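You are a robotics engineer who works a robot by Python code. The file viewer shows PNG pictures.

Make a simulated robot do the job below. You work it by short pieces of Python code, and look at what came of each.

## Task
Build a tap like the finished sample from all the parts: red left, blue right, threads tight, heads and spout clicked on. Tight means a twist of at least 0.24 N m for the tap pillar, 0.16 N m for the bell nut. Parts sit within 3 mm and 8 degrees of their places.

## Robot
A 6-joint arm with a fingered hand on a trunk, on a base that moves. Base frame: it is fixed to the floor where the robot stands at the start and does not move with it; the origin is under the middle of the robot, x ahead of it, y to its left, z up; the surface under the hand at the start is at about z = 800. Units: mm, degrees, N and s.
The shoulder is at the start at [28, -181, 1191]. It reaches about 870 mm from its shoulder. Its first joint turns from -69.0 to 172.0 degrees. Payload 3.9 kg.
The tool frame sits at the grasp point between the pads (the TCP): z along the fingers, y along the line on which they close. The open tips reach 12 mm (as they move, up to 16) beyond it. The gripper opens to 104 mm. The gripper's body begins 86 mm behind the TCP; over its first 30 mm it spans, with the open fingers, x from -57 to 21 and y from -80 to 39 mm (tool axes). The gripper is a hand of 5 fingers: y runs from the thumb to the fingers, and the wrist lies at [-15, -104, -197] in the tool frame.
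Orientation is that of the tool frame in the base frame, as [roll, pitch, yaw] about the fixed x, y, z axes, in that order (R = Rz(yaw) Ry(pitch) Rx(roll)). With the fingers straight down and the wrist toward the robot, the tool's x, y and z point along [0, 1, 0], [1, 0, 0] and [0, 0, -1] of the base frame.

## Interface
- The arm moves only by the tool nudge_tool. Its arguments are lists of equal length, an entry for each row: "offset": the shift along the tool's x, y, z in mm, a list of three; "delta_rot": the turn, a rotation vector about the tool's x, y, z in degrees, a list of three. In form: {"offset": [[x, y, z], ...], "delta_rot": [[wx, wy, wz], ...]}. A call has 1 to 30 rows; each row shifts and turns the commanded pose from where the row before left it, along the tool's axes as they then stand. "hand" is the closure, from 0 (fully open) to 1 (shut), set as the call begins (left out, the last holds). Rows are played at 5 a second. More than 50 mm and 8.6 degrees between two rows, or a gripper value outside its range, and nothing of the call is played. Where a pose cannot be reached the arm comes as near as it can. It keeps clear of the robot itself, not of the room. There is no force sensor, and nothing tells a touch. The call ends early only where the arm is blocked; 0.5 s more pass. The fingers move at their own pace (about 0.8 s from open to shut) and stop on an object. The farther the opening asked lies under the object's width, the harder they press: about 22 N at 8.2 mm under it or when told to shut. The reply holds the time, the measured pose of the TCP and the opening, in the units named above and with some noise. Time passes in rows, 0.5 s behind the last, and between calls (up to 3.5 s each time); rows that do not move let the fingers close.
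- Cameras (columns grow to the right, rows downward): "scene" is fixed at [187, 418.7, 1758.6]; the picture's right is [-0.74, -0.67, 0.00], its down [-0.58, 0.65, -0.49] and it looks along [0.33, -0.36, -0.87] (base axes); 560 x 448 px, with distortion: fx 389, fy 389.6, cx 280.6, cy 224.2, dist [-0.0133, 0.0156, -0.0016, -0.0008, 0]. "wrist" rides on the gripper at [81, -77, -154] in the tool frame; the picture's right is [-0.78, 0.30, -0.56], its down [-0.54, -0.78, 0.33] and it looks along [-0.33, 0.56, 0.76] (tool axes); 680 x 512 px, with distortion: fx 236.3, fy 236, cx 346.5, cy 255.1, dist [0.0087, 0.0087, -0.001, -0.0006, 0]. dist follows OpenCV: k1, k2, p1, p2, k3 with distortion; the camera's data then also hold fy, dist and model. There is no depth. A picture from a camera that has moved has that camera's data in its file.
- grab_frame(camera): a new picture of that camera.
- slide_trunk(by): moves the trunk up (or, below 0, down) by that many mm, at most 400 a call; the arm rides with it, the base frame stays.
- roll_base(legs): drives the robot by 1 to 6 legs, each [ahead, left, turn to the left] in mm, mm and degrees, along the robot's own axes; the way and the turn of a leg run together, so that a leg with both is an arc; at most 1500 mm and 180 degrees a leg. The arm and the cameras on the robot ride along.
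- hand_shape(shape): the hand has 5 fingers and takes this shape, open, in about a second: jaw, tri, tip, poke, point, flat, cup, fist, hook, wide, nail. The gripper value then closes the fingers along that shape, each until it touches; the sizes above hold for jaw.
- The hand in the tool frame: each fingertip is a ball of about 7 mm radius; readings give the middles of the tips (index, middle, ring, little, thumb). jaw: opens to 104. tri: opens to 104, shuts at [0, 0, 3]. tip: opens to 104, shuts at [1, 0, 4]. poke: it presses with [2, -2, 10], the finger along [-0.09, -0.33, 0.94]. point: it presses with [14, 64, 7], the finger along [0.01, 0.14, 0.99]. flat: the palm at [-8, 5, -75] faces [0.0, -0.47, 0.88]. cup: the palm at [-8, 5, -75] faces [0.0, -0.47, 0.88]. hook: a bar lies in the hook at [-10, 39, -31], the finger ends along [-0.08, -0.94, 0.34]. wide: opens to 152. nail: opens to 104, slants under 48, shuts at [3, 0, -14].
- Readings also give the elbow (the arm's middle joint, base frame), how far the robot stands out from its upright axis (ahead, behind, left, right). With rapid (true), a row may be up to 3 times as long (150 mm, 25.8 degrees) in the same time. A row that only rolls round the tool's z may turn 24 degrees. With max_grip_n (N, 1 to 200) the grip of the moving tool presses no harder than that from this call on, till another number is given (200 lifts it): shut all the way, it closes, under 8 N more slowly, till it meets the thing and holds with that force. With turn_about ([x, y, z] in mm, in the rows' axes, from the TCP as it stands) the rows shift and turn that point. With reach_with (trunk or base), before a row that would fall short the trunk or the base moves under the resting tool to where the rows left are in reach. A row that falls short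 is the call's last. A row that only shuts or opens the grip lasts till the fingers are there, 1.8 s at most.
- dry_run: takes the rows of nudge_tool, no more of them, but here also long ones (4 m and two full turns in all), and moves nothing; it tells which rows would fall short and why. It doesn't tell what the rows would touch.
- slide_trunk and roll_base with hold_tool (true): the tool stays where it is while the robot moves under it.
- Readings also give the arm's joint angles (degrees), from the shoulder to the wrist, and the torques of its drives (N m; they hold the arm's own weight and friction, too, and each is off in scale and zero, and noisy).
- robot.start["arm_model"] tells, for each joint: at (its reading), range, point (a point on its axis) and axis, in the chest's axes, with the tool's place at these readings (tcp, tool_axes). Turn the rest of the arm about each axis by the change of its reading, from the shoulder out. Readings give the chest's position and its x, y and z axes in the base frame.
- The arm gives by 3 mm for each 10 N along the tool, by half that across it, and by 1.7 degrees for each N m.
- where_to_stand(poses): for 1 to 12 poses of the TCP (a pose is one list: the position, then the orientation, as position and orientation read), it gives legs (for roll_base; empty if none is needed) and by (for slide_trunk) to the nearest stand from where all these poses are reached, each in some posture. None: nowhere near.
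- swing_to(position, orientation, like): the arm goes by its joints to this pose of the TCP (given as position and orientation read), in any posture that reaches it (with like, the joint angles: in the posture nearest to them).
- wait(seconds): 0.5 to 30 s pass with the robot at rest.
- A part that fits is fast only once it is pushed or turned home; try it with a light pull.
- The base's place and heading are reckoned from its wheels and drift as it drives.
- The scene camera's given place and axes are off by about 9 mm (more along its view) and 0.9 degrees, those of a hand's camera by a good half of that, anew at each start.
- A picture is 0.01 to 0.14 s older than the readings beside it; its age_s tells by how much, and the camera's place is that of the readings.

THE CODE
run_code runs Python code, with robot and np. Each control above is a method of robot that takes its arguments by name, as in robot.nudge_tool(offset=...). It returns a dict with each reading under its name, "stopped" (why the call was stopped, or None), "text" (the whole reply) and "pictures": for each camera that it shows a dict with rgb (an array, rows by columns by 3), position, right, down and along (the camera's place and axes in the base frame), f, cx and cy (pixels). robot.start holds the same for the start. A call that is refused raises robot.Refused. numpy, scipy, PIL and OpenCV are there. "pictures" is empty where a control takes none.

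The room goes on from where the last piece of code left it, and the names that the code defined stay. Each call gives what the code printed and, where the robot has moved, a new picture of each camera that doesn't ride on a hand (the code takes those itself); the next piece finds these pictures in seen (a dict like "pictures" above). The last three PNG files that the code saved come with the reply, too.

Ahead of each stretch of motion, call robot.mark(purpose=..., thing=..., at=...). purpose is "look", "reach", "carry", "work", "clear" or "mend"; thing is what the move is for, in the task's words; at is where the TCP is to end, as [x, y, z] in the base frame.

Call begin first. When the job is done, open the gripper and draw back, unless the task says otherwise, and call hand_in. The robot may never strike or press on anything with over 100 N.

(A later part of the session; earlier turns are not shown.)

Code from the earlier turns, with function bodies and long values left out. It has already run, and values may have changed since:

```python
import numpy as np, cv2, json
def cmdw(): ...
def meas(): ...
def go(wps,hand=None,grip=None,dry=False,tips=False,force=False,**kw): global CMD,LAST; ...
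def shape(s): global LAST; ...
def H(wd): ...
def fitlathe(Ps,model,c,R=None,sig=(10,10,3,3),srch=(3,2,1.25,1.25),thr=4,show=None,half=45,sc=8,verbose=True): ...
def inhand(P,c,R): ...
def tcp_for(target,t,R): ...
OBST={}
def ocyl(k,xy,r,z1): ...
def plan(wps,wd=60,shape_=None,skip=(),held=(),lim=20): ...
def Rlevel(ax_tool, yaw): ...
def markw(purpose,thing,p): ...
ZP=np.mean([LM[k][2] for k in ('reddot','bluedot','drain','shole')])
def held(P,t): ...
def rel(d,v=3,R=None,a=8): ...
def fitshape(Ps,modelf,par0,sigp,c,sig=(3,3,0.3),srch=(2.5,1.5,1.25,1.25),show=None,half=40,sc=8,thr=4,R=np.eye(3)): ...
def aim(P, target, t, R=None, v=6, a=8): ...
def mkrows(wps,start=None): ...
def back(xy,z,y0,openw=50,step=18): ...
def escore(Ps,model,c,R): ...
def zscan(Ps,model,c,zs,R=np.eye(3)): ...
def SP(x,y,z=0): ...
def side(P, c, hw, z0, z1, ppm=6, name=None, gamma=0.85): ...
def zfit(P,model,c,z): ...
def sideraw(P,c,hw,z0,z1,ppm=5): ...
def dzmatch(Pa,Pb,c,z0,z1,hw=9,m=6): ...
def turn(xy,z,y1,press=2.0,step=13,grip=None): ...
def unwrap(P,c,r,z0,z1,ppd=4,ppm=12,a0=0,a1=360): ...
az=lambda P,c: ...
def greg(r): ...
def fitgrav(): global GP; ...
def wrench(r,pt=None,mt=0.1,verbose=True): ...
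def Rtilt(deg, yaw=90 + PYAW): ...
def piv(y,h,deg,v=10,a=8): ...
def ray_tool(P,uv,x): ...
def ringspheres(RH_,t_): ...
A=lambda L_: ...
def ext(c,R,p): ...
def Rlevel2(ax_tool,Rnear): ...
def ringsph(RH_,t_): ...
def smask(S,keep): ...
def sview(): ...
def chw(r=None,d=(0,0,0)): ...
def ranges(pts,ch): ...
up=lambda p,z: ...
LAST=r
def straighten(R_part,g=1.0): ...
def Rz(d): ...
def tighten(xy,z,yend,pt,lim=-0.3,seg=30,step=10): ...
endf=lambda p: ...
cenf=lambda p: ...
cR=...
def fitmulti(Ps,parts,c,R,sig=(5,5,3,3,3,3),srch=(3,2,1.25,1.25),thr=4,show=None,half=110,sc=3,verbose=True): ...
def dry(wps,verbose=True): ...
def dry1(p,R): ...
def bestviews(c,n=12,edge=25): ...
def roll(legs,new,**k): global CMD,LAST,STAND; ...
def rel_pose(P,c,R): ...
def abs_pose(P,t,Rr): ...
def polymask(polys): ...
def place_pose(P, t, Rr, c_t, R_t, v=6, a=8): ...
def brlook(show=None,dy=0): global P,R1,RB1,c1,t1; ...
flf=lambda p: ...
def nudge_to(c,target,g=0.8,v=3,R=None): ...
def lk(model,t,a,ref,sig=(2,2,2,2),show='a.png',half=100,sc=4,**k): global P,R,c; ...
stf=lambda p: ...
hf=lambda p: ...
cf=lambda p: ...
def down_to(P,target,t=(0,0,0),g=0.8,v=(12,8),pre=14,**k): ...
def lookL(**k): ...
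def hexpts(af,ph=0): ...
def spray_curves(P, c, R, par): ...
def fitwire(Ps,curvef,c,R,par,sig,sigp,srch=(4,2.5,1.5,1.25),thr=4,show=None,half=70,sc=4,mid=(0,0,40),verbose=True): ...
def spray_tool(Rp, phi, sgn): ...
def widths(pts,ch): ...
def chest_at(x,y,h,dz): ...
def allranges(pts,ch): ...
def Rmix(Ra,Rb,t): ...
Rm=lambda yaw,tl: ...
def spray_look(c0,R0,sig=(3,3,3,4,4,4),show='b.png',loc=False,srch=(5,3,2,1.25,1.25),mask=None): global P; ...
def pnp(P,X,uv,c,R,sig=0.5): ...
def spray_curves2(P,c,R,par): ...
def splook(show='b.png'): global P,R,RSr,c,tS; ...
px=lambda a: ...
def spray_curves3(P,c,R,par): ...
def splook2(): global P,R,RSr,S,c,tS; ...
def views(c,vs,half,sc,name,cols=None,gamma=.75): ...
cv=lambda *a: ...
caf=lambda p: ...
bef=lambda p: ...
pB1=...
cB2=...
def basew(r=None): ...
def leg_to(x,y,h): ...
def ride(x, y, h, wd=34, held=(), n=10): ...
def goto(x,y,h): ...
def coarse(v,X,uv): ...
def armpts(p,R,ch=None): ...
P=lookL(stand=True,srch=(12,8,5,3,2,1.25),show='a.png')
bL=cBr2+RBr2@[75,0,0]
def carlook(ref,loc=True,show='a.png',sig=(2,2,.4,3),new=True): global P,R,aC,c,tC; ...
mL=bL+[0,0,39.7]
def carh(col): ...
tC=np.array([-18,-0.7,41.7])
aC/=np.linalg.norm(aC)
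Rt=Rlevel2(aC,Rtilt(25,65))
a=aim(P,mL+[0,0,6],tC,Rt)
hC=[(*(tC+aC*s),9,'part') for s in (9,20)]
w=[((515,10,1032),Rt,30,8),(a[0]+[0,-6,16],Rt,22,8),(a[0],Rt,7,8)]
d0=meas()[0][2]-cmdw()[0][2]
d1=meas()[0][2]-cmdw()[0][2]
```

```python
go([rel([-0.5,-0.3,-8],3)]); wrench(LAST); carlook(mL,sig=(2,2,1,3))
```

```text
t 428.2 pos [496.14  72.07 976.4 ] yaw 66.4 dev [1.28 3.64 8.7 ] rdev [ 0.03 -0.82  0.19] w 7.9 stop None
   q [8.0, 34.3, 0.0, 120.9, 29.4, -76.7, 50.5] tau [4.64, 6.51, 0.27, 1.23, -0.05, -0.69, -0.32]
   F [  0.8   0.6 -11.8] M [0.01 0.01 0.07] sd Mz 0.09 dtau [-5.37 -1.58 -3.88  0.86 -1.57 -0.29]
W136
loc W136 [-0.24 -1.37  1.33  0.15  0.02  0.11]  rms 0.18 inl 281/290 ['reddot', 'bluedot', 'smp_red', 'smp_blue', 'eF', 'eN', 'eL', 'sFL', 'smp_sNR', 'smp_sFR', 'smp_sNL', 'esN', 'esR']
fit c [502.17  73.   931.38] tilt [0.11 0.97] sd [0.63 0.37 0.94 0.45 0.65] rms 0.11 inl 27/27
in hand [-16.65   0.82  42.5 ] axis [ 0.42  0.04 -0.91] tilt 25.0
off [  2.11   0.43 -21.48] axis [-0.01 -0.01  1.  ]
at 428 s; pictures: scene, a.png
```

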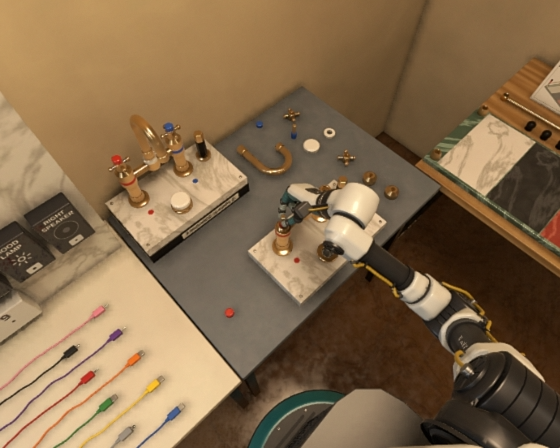

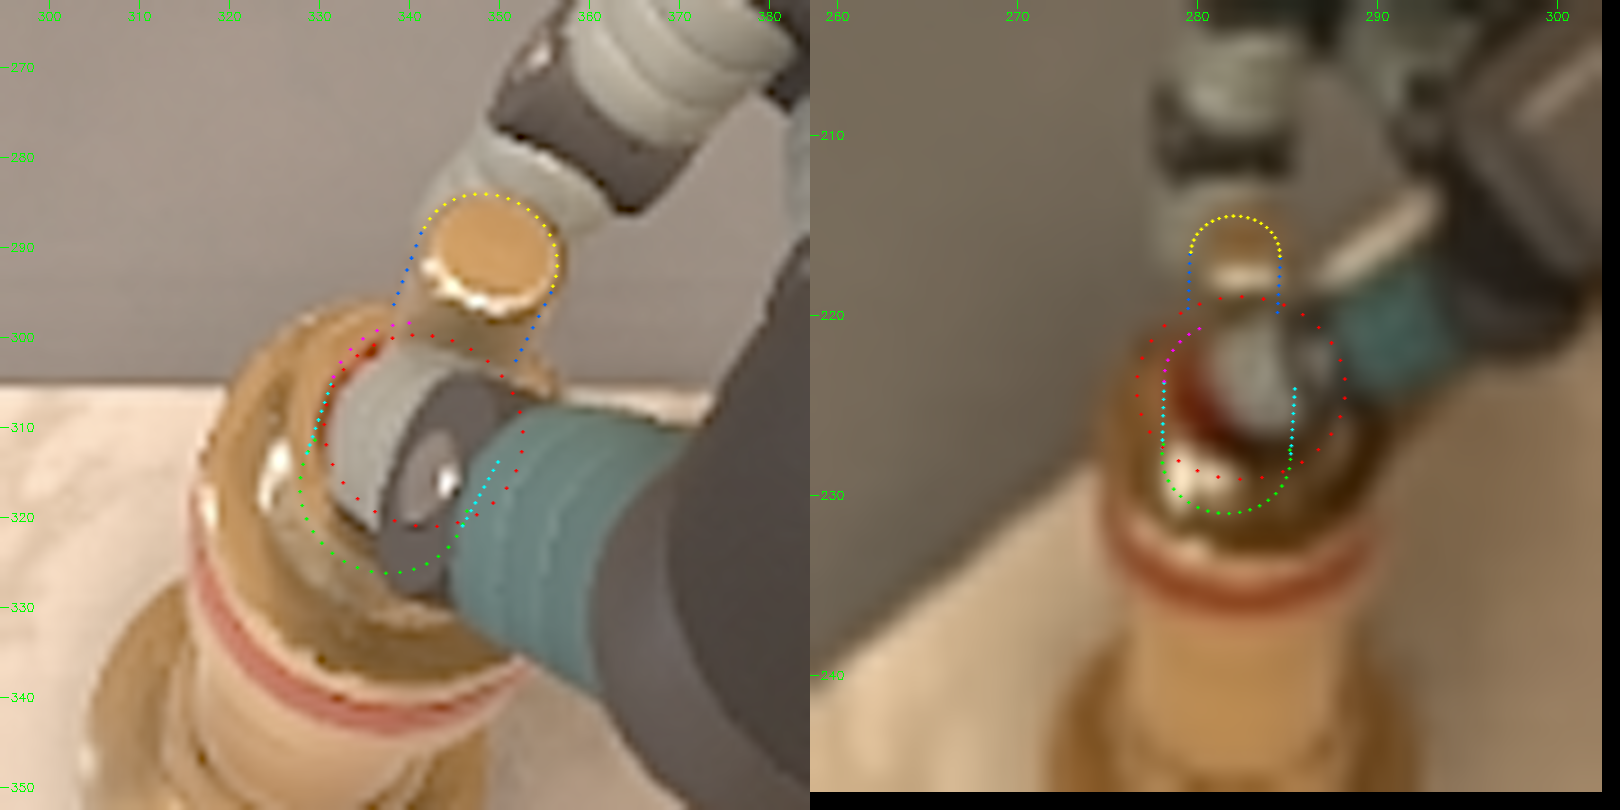

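```python
ocyl('stemL',bL,6,ZP+156); pc,Rc=cmdw(); yN=35
w1=[(pc+[0,0,20],Rc,12,8),(pc+[-4,-6,48],Rtilt(18,58),18,8)]
w2=[((465,-20,1015),Rtilt(6,42),36,8),((430,-140,975),yN,40,8),((398,-250,905),yN,38,8),((*cB2[:2],852),yN,24,8)]
Q=plan(w1+w2+[((*cB2[:2],815),yN,10,8)],wd=58,shape_='tri'); print(Q[::2].round())
if dry(w1+w2+[((*cB2[:2],815),yN,10,8)]):
    markw('clear','red cartridge',pc+[-4,-6,48]); go([rel([0,0,5],5)]); shape('tri'); go(w1,hand=H(58),grip=200)
    P=lookL(); c,R=fitlathe([P],[('s',5.9,28,54,(1,-1)),('c',5.8,54.4,90,270)],mL-[0,0,21.5],sig=(1,1,2,1),show='a.png',half=50,sc=7); print(c-mL)
    markw('reach','bell nut',up(cB2,815)); go(w2)
    BEL=bef(pB1); P=lookL(); c,R=fitlathe([P],BEL,up(cB2,801),sig=(3,3,.3,.3),show='b.png',half=50,sc=7); inhand(P,c,R)
```

```text
model q min [  -8.   28.   70.    8. -106.   49.] max [ 20.  67. 122.  32. -52.  71.] bad []
clear table/tip 4@21, brC/curl 7@0, bell2/tip 7@19, bell2/thumb 9@21, bell2/fing 11@21, brR/tip 17@0
22 rows
[[   8.   36.  120.   31.  -76.   51.]
 [  13.   33.  122.   26.  -87.   52.]
 [  18.   29.  121.   16. -100.   51.]
 [  20.   31.  117.    8. -106.   52.]
 [  12.   44.  114.   17.  -99.   60.]
 [   5.   55.  108.   23.  -90.   66.]
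 [  -5.   65.  101.   30.  -74.   71.]
 [  -8.   66.   91.   32.  -62.   67.]
 [  -4.   60.   82.   29.  -58.   59.]
 [  -0.   56.   75.   27.  -55.   54.]
 [   2.   53.   72.   25.  -53.   52.]]
22 every row is in reach
t 428.8 pos [496.24  71.87 978.2 ] yaw 66.2 dev [1.38 3.44 5.5 ] rdev [ 0.05 -0.53  0.12] w 7.6 stop None
   q [8.1, 34.6, 0.0, 121.1, 29.7, -77.2, 50.8] tau [7.41, 7.64, 0.34, 3.22, -0.63, 0.07, -0.21]
tri 93.3 [[7.8, 53.8, 5.1], [-10.2, 50.0, 4.0], [-24.7, -6.9, -58.9], [-35.8, -7.8, -64.0], [-0.3, -56.0, 3.3]] None
t 431.0 pos [ 492.98   65.2  1018.3 ] yaw 58.1 dev [2.12 2.77 2.6 ] rdev [0.14 0.03 0.12] w 58.2 stop None
   q [18.9, 26.1, 0.0, 122.7, 18.3, -98.4, 48.4] tau [10.79, 6.94, 0.32, 4.46, -0.77, 0.79, -0.09]
W137
loc W137 [-0.66 -0.88  0.31  0.07  0.03  0.19]  rms 0.17 inl 303/310 ['reddot', 'smp_red', 'smp_blue', 'eF', 'eN', 'eL', 'sFL', 'sNR', 'sNL', 'smp_sNR', 'smp_sFR', 'esN', 'esR']
fit c [500.42  72.   933.61] tilt [0.44 0.66] sd [0.63 0.62 1.59 0.71 0.68] rms 0.22 inl 26/28
[  0.36  -0.57 -19.25]
t 434.4 pos [ 392.74 -284.92  852.6 ] yaw 35.3 dev [3.78 3.22 0.6 ] rdev [ 0.14 -0.02  0.29] w 56.6 stop None
   q [-2.3, 58.1, 0.0, 78.9, 28.5, -56.6, 56.6] tau [6.98, 17.48, 0.31, 3.21, -1.3, 0.43, 0.0]
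W138
loc W138 [ 0.06  0.28 -0.24 -0.06  0.01  0.03]  rms 0.16 inl 44/46 ['eR', 'sFR', 'sNR']
fit c [ 389.02 -288.04  800.96] tilt [0.05 0.05] sd [0.13 0.19 0.27 0.25 0.26] rms 0.18 inl 88/92
in hand [-4.2   1.29 51.37] axis [ 0. -0. -1.] tilt 0.3
at 434 s; pictures: scene, a.png, b.png
```

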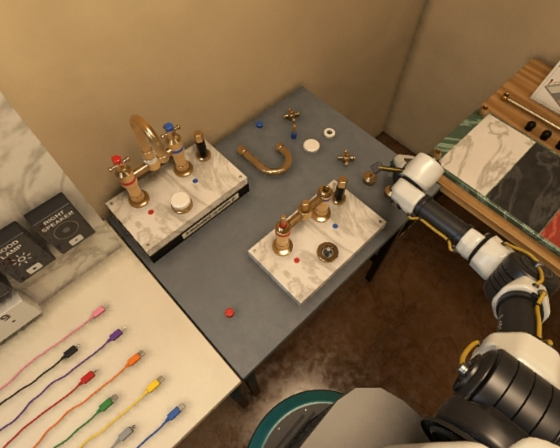

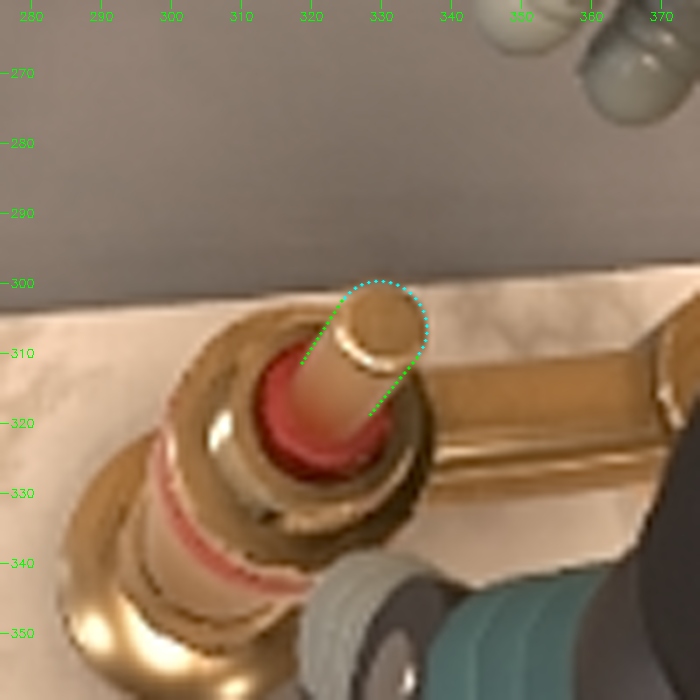

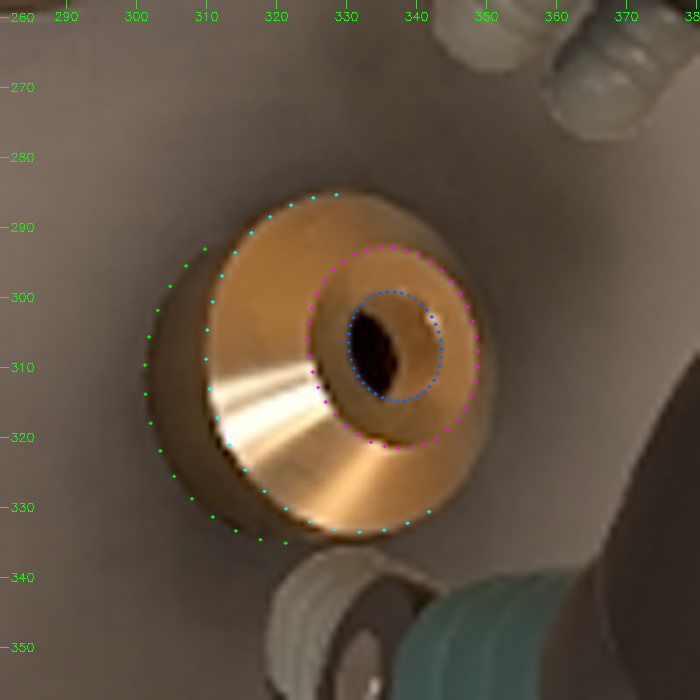

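```python
cB2=c.copy(); down_to(P,up(cB2,814.3),(0,-.5,0),g=0.85)
P=lookL(); c,R=fitlathe([P],BEL,cB2,sig=(3,3,.5,.3)); tN,aN=inhand(P,c,R)
```

```text
t 435.9 pos [ 393.   -289.32  816.9 ] yaw 35.3 dev [6.11 1.87 2.95] rdev [ 0.14 -0.02  0.29] w 56.6 stop None
   q [1.7, 52.3, 0.0, 71.8, 24.7, -53.1, 52.1] tau [7.63, 16.34, 0.28, 3.61, -1.27, 0.48, 0.0]
W139
loc W139 [-0.95  0.49 -0.9  -0.07 -0.07  0.05]  rms 0.10 inl 33/33 ['eR', 'sFR']
fit c [ 388.92 -288.19  801.07] tilt [ 0.07 -0.03] sd [0.12 0.24 0.34 0.25 0.25] rms 0.24 inl 76/81
in hand [-1.12 -2.02 16.33] axis [ 0. -0. -1.] tilt 0.2
at 436 s; pictures: scene
```

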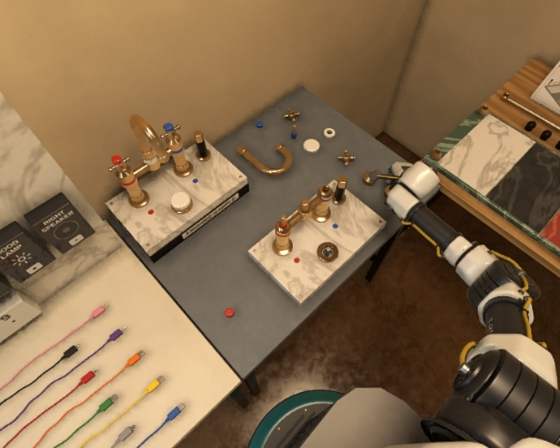

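```python
d=up(c,c[2]+13.5)-held(P,np.array([0,-.5,0])); d[:2]*=.8
go([rel(d),(None,4)],hand=1,tips=True)
markw('carry','bell nut',up(bL,ZP+130)); OBST.pop('bell2')
go([rel([0,0,12],6),rel([6,14,52],15)],tips=True)
BELH=[('c',20.94,0,-70,70),('c',20.94,18.1,-150,150),('c',12.08,27.16,0,360),('c',6.61,27.16,0,360)]
tN,aN=lk(BELH,np.array([0,-.5,13.5]),np.array([0,0,-1.]),cB2,sig=(2,2,2,3),half=50,sc=7,verbose=False)
```

```text
t 437.5 pos [ 388.21 -288.38  812.1 ] yaw 35.2 dev [2.76 2.26 0.97] rdev [ 0.06 -0.08  0.19] w 34.3 stop None
   q [1.1, 52.1, 0.0, 71.7, 24.5, -52.4, 52.5] tau [7.42, 17.02, 0.29, 3.65, -1.21, 0.54, -0.02]
   tips [[8.8, 22.5, 4.5], [-8.8, 23.3, 2.2], [-25.0, -7.4, -59.1], [-35.9, -8.0, -65.0], [0.1, -26.6, 3.1]]
t 439.0 pos [ 394.24 -273.93  863.6 ] yaw 35.2 dev [2.79 2.71 0.47] rdev [ 0.06 -0.08  0.19] w 33.1 stop None
   q [-4.7, 60.1, 0.0, 83.1, 28.8, -58.4, 60.2] tau [7.87, 17.22, 0.39, 2.52, -1.22, 0.41, -0.07]
   tips [[8.8, 22.5, 4.5], [-8.7, 22.4, 4.3], [-24.4, -5.0, -64.8], [-37.4, -6.1, -70.3], [0.1, -26.6, 3.1]]
W140
fit c [ 393.02 -273.34  852.51] tilt [0.52 0.85] sd [0.29 0.38 0.54 0.57 0.55] rms 0.28 inl 63/64
in hand [ 0.03 -0.44 11.86] axis [ 0.01  0.02 -1.  ] tilt 1.0
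off [ 4.   14.7  51.55]
at 439 s; pictures: scene, a.png
```

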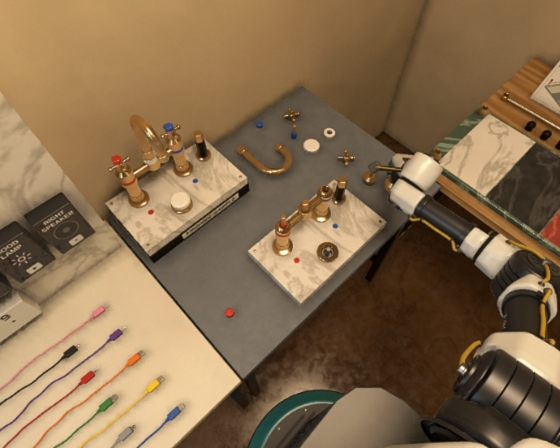

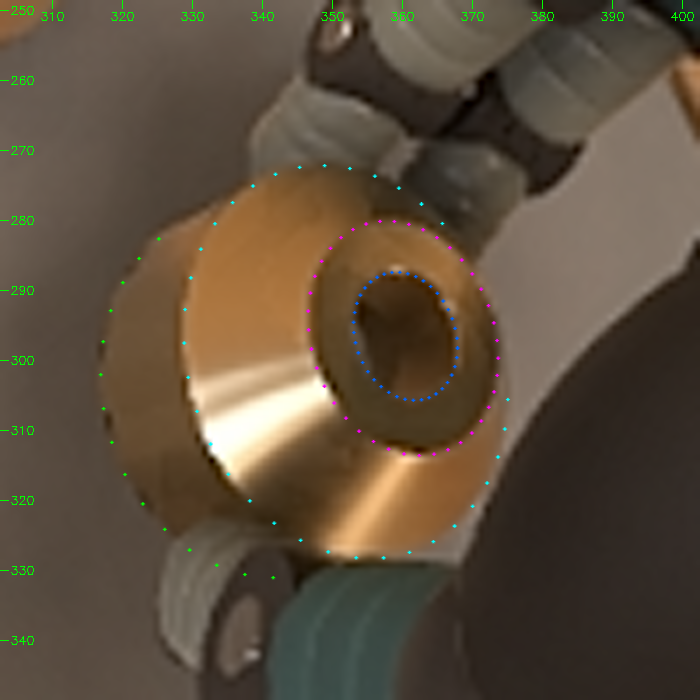

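```python
Rt=Rlevel(aN,155); pD=tcp_for(up(bL,ZP+159),tN,Rt)+[-1.5,-2,-2]; hN=[(*(tN+aN*12),22,'part')]
w=[((450,-255,935),48,32,8.4),((525,-160,1000),78,34,8.4),((535,-30,1020),116,32,8.4),((507,58,1018),148,24,8.4),(pD,Rt,8,8)]
Q=plan(w,wd=42,held=hN); print(Q[::2].round())
if dry(w): go(w,tips=True); tN,aN=lk(BELH,tN,aN,bL,sig=(2,2,.5,2),half=60,sc=7)
```

```text
model q min [  -1.   35.   82.   32. -105.  -44.] max [ 36.  60.  97.  72. -59.  53.] bad []
clear stemL/part -9@19, stemL/tip 16@19
20 rows
[[  -1.   60.   83.   32.  -59.   53.]
 [  10.   59.   82.   36.  -65.   39.]
 [  16.   56.   85.   39.  -69.   27.]
 [  25.   52.   85.   42.  -75.   13.]
 [  29.   49.   87.   47.  -79.    2.]
 [  31.   47.   91.   53.  -84.   -9.]
 [  34.   42.   93.   58.  -91.  -20.]
 [  34.   40.   96.   65.  -96.  -29.]
 [  36.   36.   97.   69. -104.  -39.]
 [  35.   36.   97.   71. -104.  -42.]]
20 every row is in reach
t 443.6 pos [ 501.46   74.22 1003.4 ] yaw 155.0 dev [2.69 3.47 3.75] rdev [-0.01  0.01 -0.02] w 30.8 stop None
   q [34.7, 34.4, 0.0, 97.8, 71.2, -105.6, -43.3] tau [14.31, 7.38, 0.28, 5.05, -0.05, 0.65, 0.02]
   tips [[9.3, 22.6, 3.8], [-8.9, 22.9, 3.0], [-24.4, -5.0, -64.8], [-37.4, -6.1, -70.3], [-0.7, -26.6, 3.2]]
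W141
loc W141 [ 0.72 -0.38  0.19  0.01  0.14  0.09]  rms 0.17 inl 151/159 ['reddot', 'bluedot', 'eN', 'eL', 'sFL', 'esN', 'esR']
fit c [501.61  73.64 991.81] tilt [ 0.45 -0.24] sd [0.33 0.31 0.37 0.64 0.45] rms 0.24 inl 53/63
in hand [ 0.18 -0.4  11.77] axis [ 0.01  0.01 -1.  ] tilt 0.6
off [ 1.54  1.07 78.64]
at 444 s; pictures: scene, a.png
```

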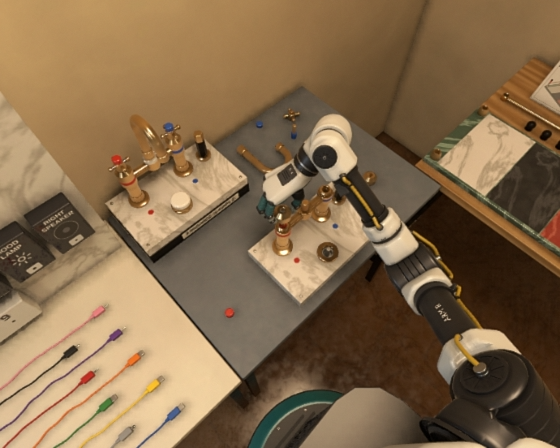

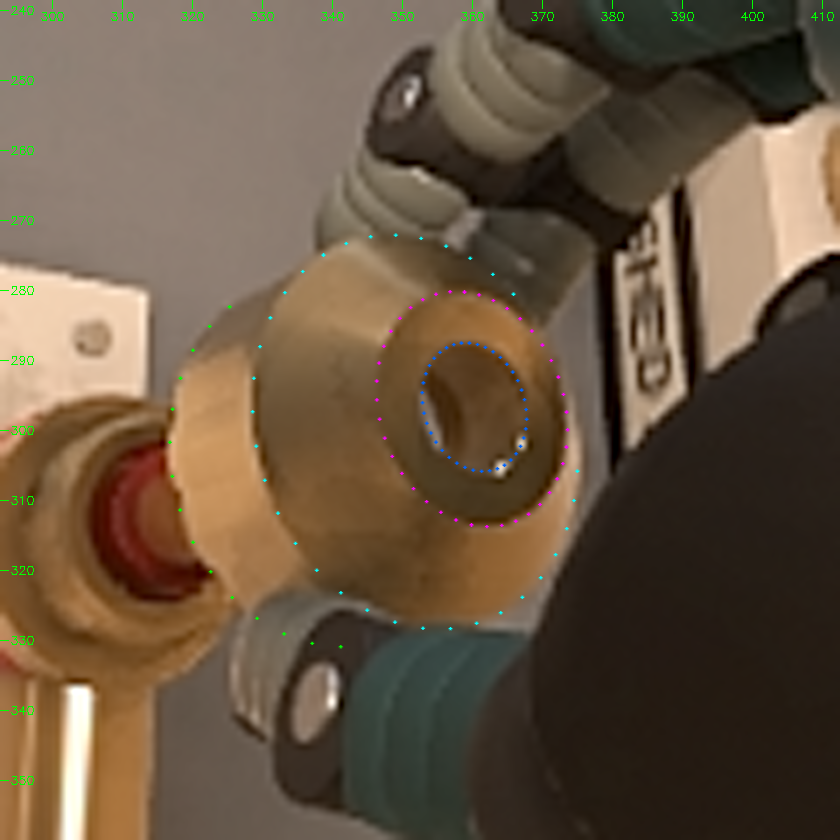

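```python
go([nudge_to(c,up(bL,ZP+147)+[.2,-.2,0],g=0.85,v=4)]); tN,aN=lk(BELH,tN,aN,up(bL,ZP),sig=(1,1,.5,1),half=60,sc=7); wrench(LAST);
```

```text
t 444.6 pos [500.55  72.43 989.7 ] yaw 155.0 dev [2.91 2.76 4.07] rdev [-0.01  0.01 -0.02] w 30.8 stop None
   q [33.4, 34.1, 0.0, 97.0, 70.3, -104.3, -44.8] tau [14.3, 8.47, 0.27, 4.72, 0.1, 0.67, -0.07]
W142
loc W142 [ 1.06  0.41  0.49 -0.08  0.23  0.06]  rms 0.15 inl 148/157 ['reddot', 'bluedot', 'eN', 'eL', 'sFL', 'smp_sNL', 'esN', 'esR']
fit c [500.81  72.88 977.7 ] tilt [ 0.09 -0.28] sd [0.29 0.26 0.34 0.53 0.41] rms 0.19 inl 61/65
in hand [ 0.88 -0.41 11.76] axis [ 0.01  0.   -1.  ] tilt 0.7
off [  0.75   0.3  146.92]
   F [ 0.3 -0.1  0.4] M [ 0.07 -0.01  0.09] sd Mz 0.06 dtau [-0.01  0.89  0.02  0.15  0.11 -0.07]
at 445 s; pictures: scene, a.png
```

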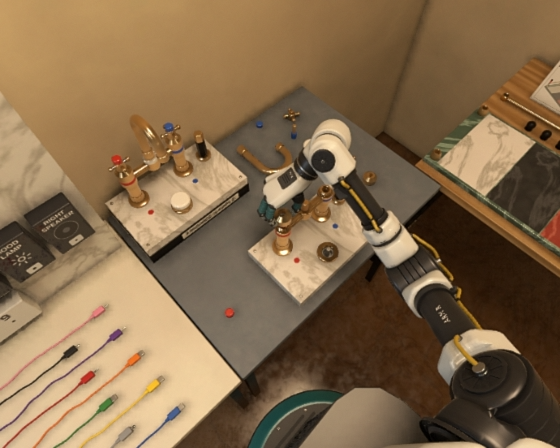

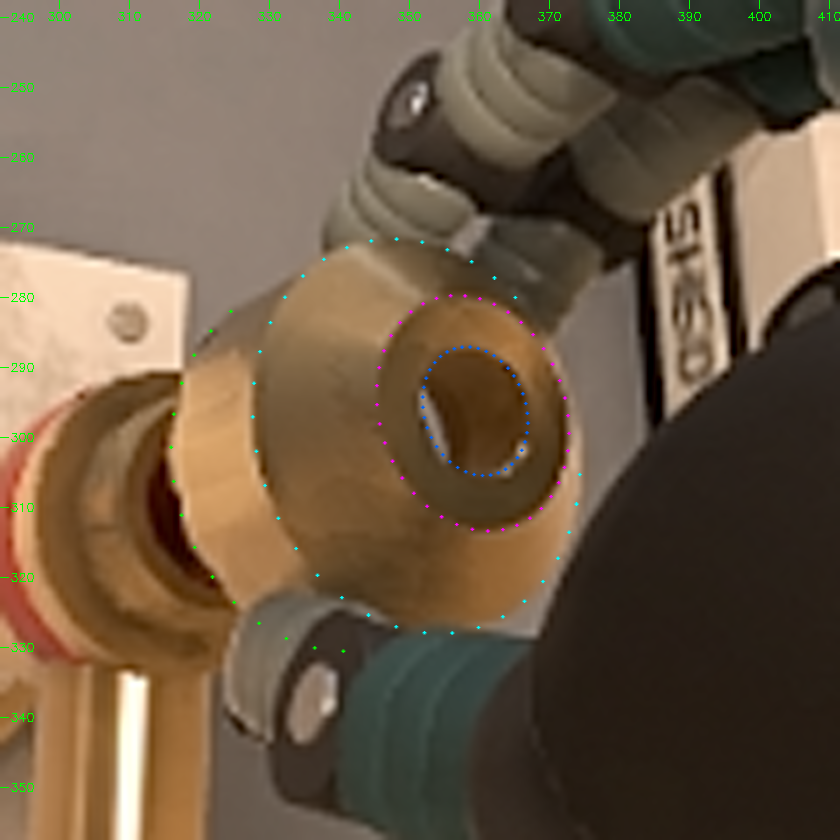

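```python
d0=meas()[0][2]-cmdw()[0][2]
go([rel([-0.3,-0.6,-15],3)]); x=wrench(LAST); d1=meas()[0][2]-cmdw()[0][2]
if d1-d0<2.5:
    go([rel([0,0,-15],3)]); wrench(LAST)
tN,aN=lk(BELH,tN,aN,up(bL,ZP),sig=(1,1,1,1),half=60,sc=7)
```

```text
t 446.5 pos [500.84  71.93 971.7 ] yaw 155.0 dev [3.51 2.86 1.07] rdev [-0.01  0.01 -0.02] w 30.8 stop None
   q [31.8, 33.6, 0.0, 96.1, 69.4, -102.8, -46.7] tau [14.47, 8.6, 0.24, 5.27, -0.02, 0.55, -0.03]
   F [-0.5 -0.6  1.7] M [ 0.02 -0.02  0.04] sd Mz 0.06 dtau [ 0.28  0.95  0.42  0.02  0.   -0.03]
t 447.9 pos [498.55  73.15 958.4 ] yaw 155.1 dev [1.22 4.08 2.77] rdev [-0.1   0.05  0.08] w 30.8 stop None
   q [30.5, 33.1, 0.0, 95.5, 68.4, -101.6, -48.1] tau [13.58, 7.73, 0.34, 4.18, -0.35, 0.41, -0.13]
   F [ 0.8 -1.1 -2.3] M [0.01 0.03 0.09] sd Mz 0.06 dtau [-0.51  0.05 -0.78 -0.31 -0.12 -0.13]
W143
loc W143 [ 1.49  0.54  0.82 -0.07  0.22 -0.01]  rms 0.17 inl 136/144 ['reddot', 'bluedot', 'eN', 'eL', 'sFL', 'sNL', 'smp_sNR', 'esN', 'esR']
fit c [499.78  72.69 946.81] tilt [-0.59  0.22] sd [0.39 0.28 0.52 0.58 0.48] rms 0.26 inl 51/53
in hand [ 0.21 -0.28 11.82] axis [ 0.01  0.01 -1.  ] tilt 1.1
off [ -0.29   0.12 116.03]
at 448 s; pictures: scene, a.png
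```

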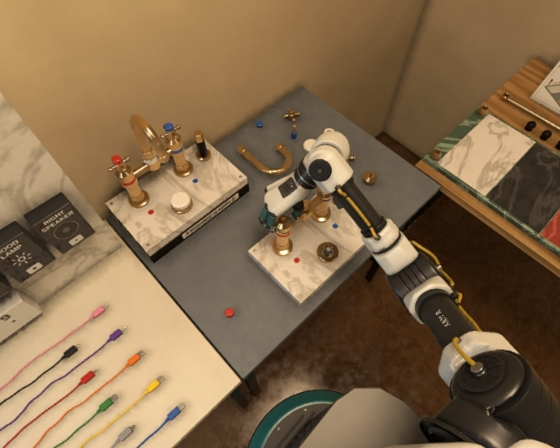

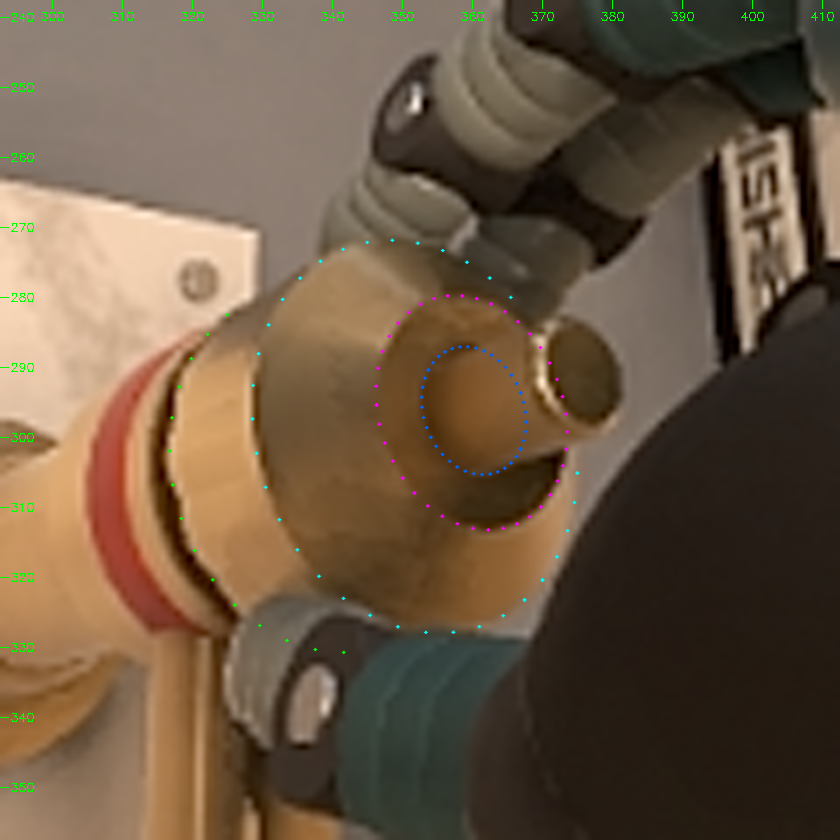

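```python
xy=cmdw()[0][:2].copy(); zc=cmdw()[0][2]; print(xy,zc); markw('work','bell nut',up(bL,957))
PrefN=P
turn(xy,zc,5,press=3); wrench(LAST,(*bL[:2],zc))
tN,aN=lk(BELH,tN,aN,up(bL,ZP),sig=(1,1,1,1),half=60,sc=7)
```

```text
[497.33  69.07] 955.6253041401153
t 450.9 pos [498.34  71.95 957.7 ] yaw 5.3 dev [1.01 2.88 5.07] rdev [-0.1  -0.01  0.29] w 30.7 stop None
   q [32.5, -3.2, 0.0, 88.8, -43.2, -110.4, 66.9] tau [14.68, 0.65, 0.31, 4.63, -1.09, 0.55, 0.06]
   tips [[9.3, 22.6, 3.8], [-7.9, 22.5, 3.3], [-24.4, -5.0, -64.8], [-37.4, -6.1, -70.3], [-0.5, -26.1, 3.2]]
   F [ 1.4 -1.5 -2.1] M [-0.05  0.04 -0.06] sd Mz 0.06 dtau [-0.34  0.11 -0.77  0.06  0.21  0.06]
W144
loc W144 [-0.6  -0.14  0.15  0.01 -0.14  0.02]  rms 0.24 inl 154/167 ['reddot', 'eF', 'eR', 'eN', 'eL', 'sFL', 'sFR', 'sNL', 'esN', 'esR']
fit c [499.04  72.26 946.25] tilt [-0.42 -0.71] sd [0.35 0.48 0.6  0.8  0.53] rms 0.19 inl 41/43
in hand [-0.2  -0.77 11.79] axis [ 0.    0.01 -1.  ] tilt 0.3
off [ -1.02  -0.32 115.46]
at 451 s; pictures: scene, a.png
```

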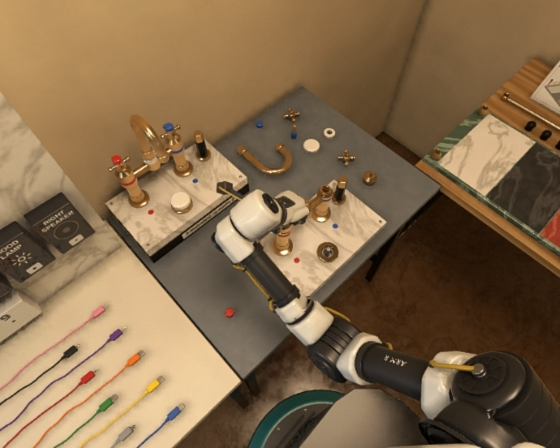

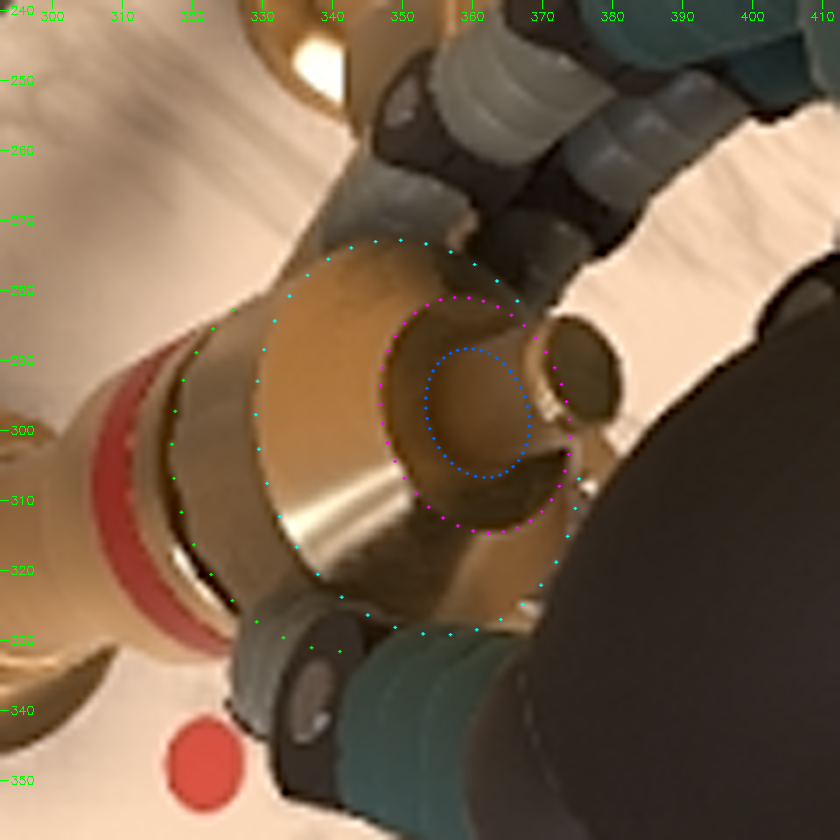

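```python
bdf=lambda p,col=(-1,1,0):[('c',20,p[0],-70,70),('c',20,p[1],-70,70)]
_,pBand=fitshape(cv('W18','W13','W40','W16'),bdf,[9.5,20],[3,3],cR,sig=(.1,.1,.1),srch=(3,2,1.25,1.25))
def nut_h(P,b,show=None):
    cb,_=fitlathe([P],bdf(pBand),b,sig=(1,1,.01,.01),srch=(2,1.25,1.25),verbose=False)
    z0=zscan_q([P],BELH[:3],up(cb,ZP),np.arange(108,120,.5))
    cn,_=fitlathe([P],BELH[:3],up(cb,ZP+z0),sig=(.15,.15,2,.3),srch=(1.5,1.25),verbose=False,show=show,half=60,sc=7); print('nut bottom %.2f'%(cn[2]-ZP),(cb-b).round(2),(cn-cb)[:2].round(2)); return cn[2]-ZP
def zscan_q(Ps,model,c,zs): return zs[np.argmax([escore(Ps,model,np.array(c)+[0,0,z],np.eye(3)) for z in zs])]
nut_h(PrefN,bL); nut_h(P,bL)
for i in range(3):
    zc-=0.4; back(xy,zc,165,openw=56); P=lookL(verbose=False); nut_h(P,bL)
    turn(xy,zc,5,press=2.6); x=wrench(LAST,(*bL[:2],zc))
    if x[5]<-0.17: print('tightening'); break
P=lookL(verbose=False); nut_h(P,bL,'a.png')
```

```text
shape c [631.01 225.87 801.26] par [12.02 21.49] sd [0.09 0.08 0.1  0.21 0.21] rms 0.25 inl 56/63
nut bottom 116.63 [-0.88  0.08 -0.  ] [ 0.03 -0.  ]
nut bottom 116.39 [-0.41 -0.28  0.  ] [-0.06  0.05]
t 454.5 pos [498.95  73.34 957.  ] yaw 165.3 dev [1.62 4.28 1.77] rdev [ 0.29 -0.08  0.29] w 55.3 stop None
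   q [34.4, 31.0, 0.0, 90.6, 69.3, -108.2, -58.1] tau [14.22, 8.18, 0.28, 5.37, 0.17, 0.46, -0.01]
W145
nut bottom 116.07 [-1.13  0.21 -0.  ] [ 0.11 -0.09]
t 458.4 pos [497.64  71.36 955.9 ] yaw 4.9 dev [0.3  2.29 3.27] rdev [-0.1  -0.01 -0.11] w 30.8 stop None
   q [32.3, -3.3, 0.0, 88.6, -43.2, -110.2, 67.5] tau [15.42, 1.3, 0.33, 5.17, -1.28, 0.99, 0.15]
   tips [[8.5, 21.8, 4.0], [-8.2, 21.8, 2.8], [-25.3, -5.2, -66.5], [-36.8, -5.7, -70.9], [-0.6, -26.2, 2.1]]
   F [ 2.9 -2.6 -1. ] M [-0.04  0.01 -0.05] sd Mz 0.06 dtau [ 0.42  0.78 -0.25 -0.12  0.65  0.15]
t 462.3 pos [498.76  73.75 958.1 ] yaw 165.3 dev [1.42 4.68 3.27] rdev [-0.    0.    0.29] w 55.6 stop None
   q [34.5, 30.9, 0.0, 90.8, 68.8, -108.3, -57.9] tau [14.89, 6.98, 0.34, 4.87, -0.01, 0.47, 0.02]
W146
nut bottom 115.38 [0.08 0.18 0.  ] [ 0.07 -0.1 ]
t 466.2 pos [500.54  72.23 956.7 ] yaw 5.0 dev [3.21 3.16 4.47] rdev [-0.1  -0.01 -0.01] w 31.3 stop None
   q [32.5, -3.4, 0.0, 88.4, -43.3, -110.2, 67.4] tau [13.97, 1.48, 0.34, 5.17, -1.01, 0.27, -0.04]
   tips [[9.9, 22.3, 4.3], [-10.1, 22.7, 3.4], [-25.9, -4.8, -64.7], [-37.2, -6.0, -70.5], [0.0, -24.4, 2.7]]
   F [-0.3 -1.4 -1.7] M [ 0.07 -0.04  0.06] sd Mz 0.06 dtau [-1.07  0.99 -0.25  0.15 -0.07 -0.04]
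t 470.0 pos [500.93  71.13 958.9 ] yaw 165.5 dev [3.6  2.06 4.47] rdev [0.32 0.02 0.49] w 56.1 stop None
   q [34.7, 30.9, 0.0, 90.2, 69.0, -108.3, -58.3] tau [15.34, 7.1, 0.37, 4.81, -0.01, 0.35, 0.01]
W147
nut bottom 115.03 [0.14 0.06 0.  ] [ 0.09 -0.05]
t 474.3 pos [500.14  71.43 955.9 ] yaw 5.1 dev [2.8  2.37 4.07] rdev [-0.18 -0.22  0.09] w 30.7 stop None
   q [32.5, -3.4, 0.0, 88.5, -43.4, -110.0, 67.3] tau [13.14, 1.18, 0.31, 4.44, -1.3, -0.31, -0.09]
   tips [[9.0, 21.6, 3.8], [-8.6, 22.9, 4.6], [-25.0, -4.8, -64.3], [-37.0, -4.7, -71.7], [-1.0, -26.1, 3.1]]
   F [-2.6 -1.8 -2.8] M [-0.02  0.03 -0.05] sd Mz 0.06 dtau [-1.9   0.69 -0.98 -0.14 -0.65 -0.09]
W148
nut bottom 114.48 [0.42 0.08 0.  ] [-0.03  0.02]
at 474 s; pictures: scene, a.png
```

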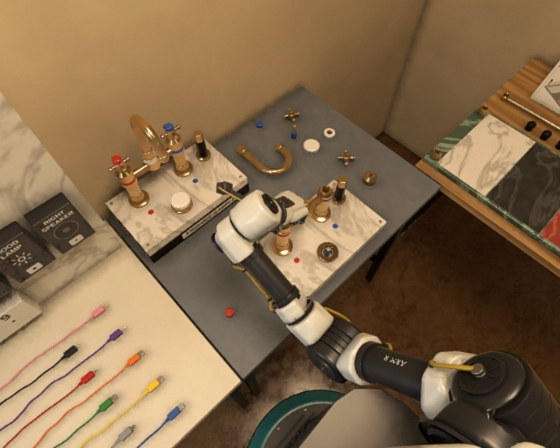

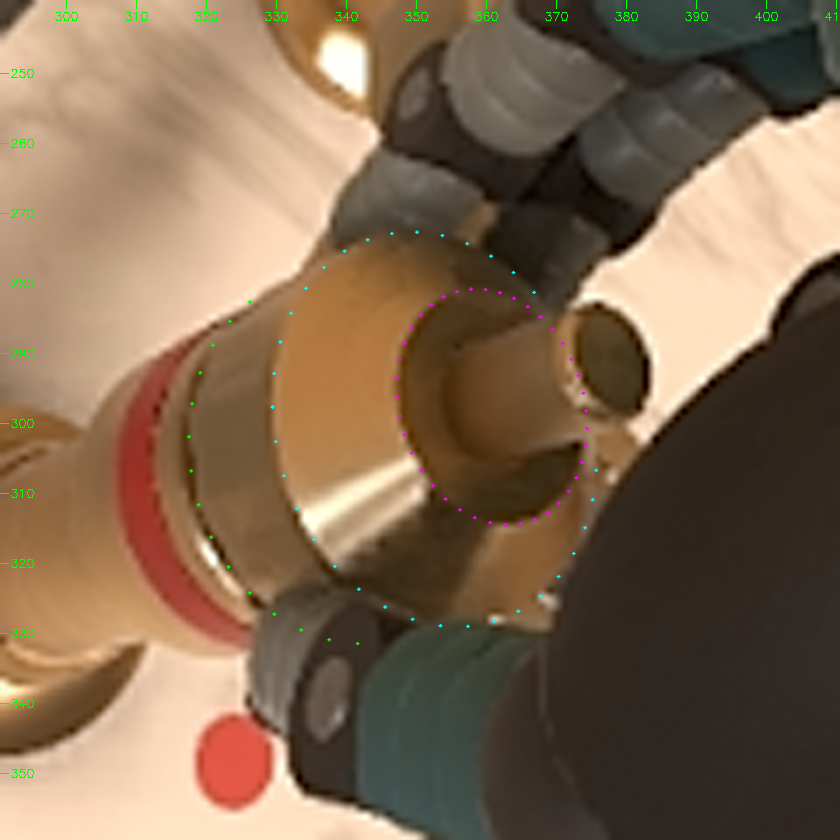

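```python
import inspect
print(xy,zc,bL,meas(),cmdw())
```

```text
[497.33  69.07] 954.4253041401154 [500.07  72.57 913.16] (array([500.14,  71.43, 955.9 ]), array([[ 1.  ,  0.09,  0.  ],
       [ 0.09, -1.  , -0.  ],
       [ 0.  ,  0.  , -1.  ]])) (array([497.33,  69.07, 951.83]), array([[ 1.  ,  0.09,  0.  ],
       [ 0.09, -1.  ,  0.  ],
       [-0.  ,  0.  , -1.  ]]))
at 474 s; pictures: none, as the robot has not moved
```

```python
markw('work','bell nut',(*xy,zc))
for i in range(3):
    zc-=0.5; back(xy,zc,165,openw=56); P=lookL(verbose=False); h=nut_h(P,bL)
    turn(xy,zc,5,press=2.6); x=wrench(LAST,(*bL[:2],zc))
    if x[5]<-0.15: break
print(zc)
```

```text
t 477.9 pos [497.83  70.25 956.1 ] yaw 165.1 dev [0.49 1.19 2.17] rdev [-0.03 -0.1   0.09] w 55.8 stop None
   q [34.4, 31.0, 0.0, 90.4, 68.7, -108.1, -58.1] tau [14.98, 7.93, 0.29, 4.92, 0.14, 0.33, 0.01]
W149
nut bottom 114.35 [0.04 0.07 0.  ] [ 0.05 -0.07]
t 482.3 pos [497.15  72.56 955.7 ] yaw 4.8 dev [-0.19  3.49  4.37] rdev [-0.11  0.09 -0.21] w 30.7 stop None
   q [32.4, -3.3, 0.0, 88.5, -43.1, -110.3, 67.6] tau [15.23, 2.25, 0.3, 4.95, -1.26, 0.89, 0.12]
   tips [[8.9, 23.2, 3.8], [-9.1, 22.4, 3.9], [-24.8, -3.4, -66.2], [-37.0, -5.3, -71.1], [-0.4, -25.7, 2.5]]
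   F [ 2.5 -3.7 -1.8] M [ 0.02  0.02 -0.02] sd Mz 0.06 dtau [ 0.21  1.73 -0.47 -0.1   0.55  0.12]
t 486.3 pos [499.65  72.44 956.  ] yaw 164.8 dev [2.31 3.37 2.57] rdev [ 0.29 -0.08 -0.21] w 55.2 stop None
   q [34.3, 30.9, 0.0, 90.2, 68.7, -107.7, -58.2] tau [14.6, 7.31, 0.24, 5.03, -0.01, 0.51, -0.06]
W150
nut bottom 113.49 [-0.06 -0.05  0.  ] [ 0.07 -0.11]
t 490.6 pos [498.66  73.55 953.1 ] yaw 5.0 dev [1.32 4.48 2.27] rdev [-0.28 -0.23 -0.01] w 31.1 stop None
   q [32.0, -3.3, 0.0, 88.8, -43.1, -109.9, 67.7] tau [14.24, 1.77, 0.27, 4.67, -1.53, 0.15, -0.01]
   tips [[8.6, 23.7, 3.8], [-8.3, 23.4, 3.9], [-24.4, -4.3, -65.4], [-36.8, -5.9, -69.6], [0.2, -24.7, 2.4]]
   F [-0.8 -3.1 -1.8] M [-0.04  0.05 -0.06] sd Mz 0.06 dtau [-0.71  1.25 -0.76 -0.37 -0.19 -0.01]
t 494.1 pos [498.75  73.25 953.5 ] yaw 165.3 dev [1.42 4.18 0.57] rdev [-0.15 -0.17  0.29] w 55.2 stop None
   q [34.0, 30.8, 0.0, 90.8, 68.4, -107.9, -58.3] tau [14.13, 8.03, 0.39, 5.33, 0.13, 0.48, 0.01]
W151
nut bottom 112.81 [0.16 0.02 0.  ] [ 0.07 -0.07]
t 498.4 pos [497.03  71.16 953.  ] yaw 5.1 dev [-0.3   2.09  2.67] rdev [ 0.21 -0.08  0.09] w 30.3 stop None
   q [32.1, -3.2, 0.0, 88.5, -42.8, -109.9, 67.7] tau [14.51, 0.69, 0.24, 4.38, -0.81, 0.89, 0.12]
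   tips [[9.9, 23.1, 3.6], [-8.0, 23.8, 3.9], [-24.9, -4.5, -64.8], [-36.7, -6.1, -70.5], [0.1, -25.5, 2.7]]
   F [ 3.4 -1.9 -3.6] M [-0.03  0.03 -0.05] sd Mz 0.06 dtau [-0.48  0.15 -1.06  0.35  0.55  0.12]
952.9253041401154
at 498 s; pictures: scene
```

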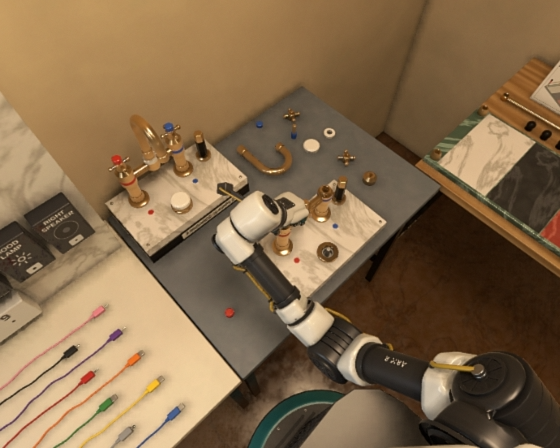

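```python
for i in range(2):
    zc-=0.65; back(xy,zc,165,openw=56); P=lookL(verbose=False); h=nut_h(P,bL)
    turn(xy,zc,5,press=2.6); x=wrench(LAST,(*bL[:2],zc))
    if x[5]<-0.15: break
print(zc)
P=lookL(verbose=False); h=nut_h(P,bL,show='a.png')
```

```text
t 501.9 pos [498.84  71.35 955.1 ] yaw 165.3 dev [1.5  2.28 2.82] rdev [-0.03 -0.1   0.29] w 55.7 stop None
   q [34.0, 31.0, 0.0, 90.6, 68.7, -107.8, -58.5] tau [14.86, 7.78, 0.26, 5.06, -0.03, 0.33, 0.02]
W152
nut bottom 112.43 [-0.01 -0.08  0.  ] [-0.    0.07]
t 506.2 pos [500.24  71.93 953.2 ] yaw 5.1 dev [2.91 2.87 3.52] rdev [-0.06 -0.41  0.09] w 32.3 stop None
   q [32.0, -3.2, 0.0, 88.6, -42.7, -109.7, 67.9] tau [13.99, 2.24, 0.37, 4.57, -1.67, 0.28, 0.02]
   tips [[9.1, 21.4, 2.8], [-9.5, 22.2, 2.8], [-25.2, -5.4, -65.0], [-37.6, -6.3, -71.1], [-0.4, -24.2, 3.4]]
   F [-0.4 -4.5 -2.3] M [-0.06  0.05 -0.07] sd Mz 0.06 dtau [-0.97  1.69 -0.88 -0.51 -0.06  0.02]
t 509.8 pos [498.55  72.55 955.  ] yaw 165.2 dev [1.21 3.48 3.37] rdev [-0.22 -0.05  0.19] w 55.1 stop None
   q [34.0, 30.8, 0.0, 90.9, 68.4, -108.0, -58.1] tau [14.22, 7.98, 0.24, 5.38, 0.15, 0.43, 0.0]
W153
nut bottom 111.53 [-0.02  0.14  0.  ] [ 0.11 -0.16]
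t 514.1 pos [499.85  72.74 954.  ] yaw 5.3 dev [2.52 3.67 4.97] rdev [ 0.21 -0.08  0.29] w 32.2 stop None
   q [32.4, -3.1, 0.0, 88.1, -42.6, -109.9, 67.6] tau [13.36, 1.67, 0.3, 4.07, -1.37, 0.09, 0.05]
   tips [[9.2, 22.2, 2.7], [-9.4, 22.9, 2.2], [-25.0, -4.1, -65.7], [-36.7, -6.6, -70.1], [-0.1, -25.7, 2.9]]
   F [-0.5 -3.5 -3.9] M [-0.06  0.05 -0.14] sd Mz 0.06 dtau [-1.69  1.1  -1.38 -0.21 -0.24  0.05]
951.6253041401154
W154
nut bottom 111.00 [ 0.17 -0.12  0.  ] [ 0.06 -0.05]
at 514 s; pictures: scene, a.png
```

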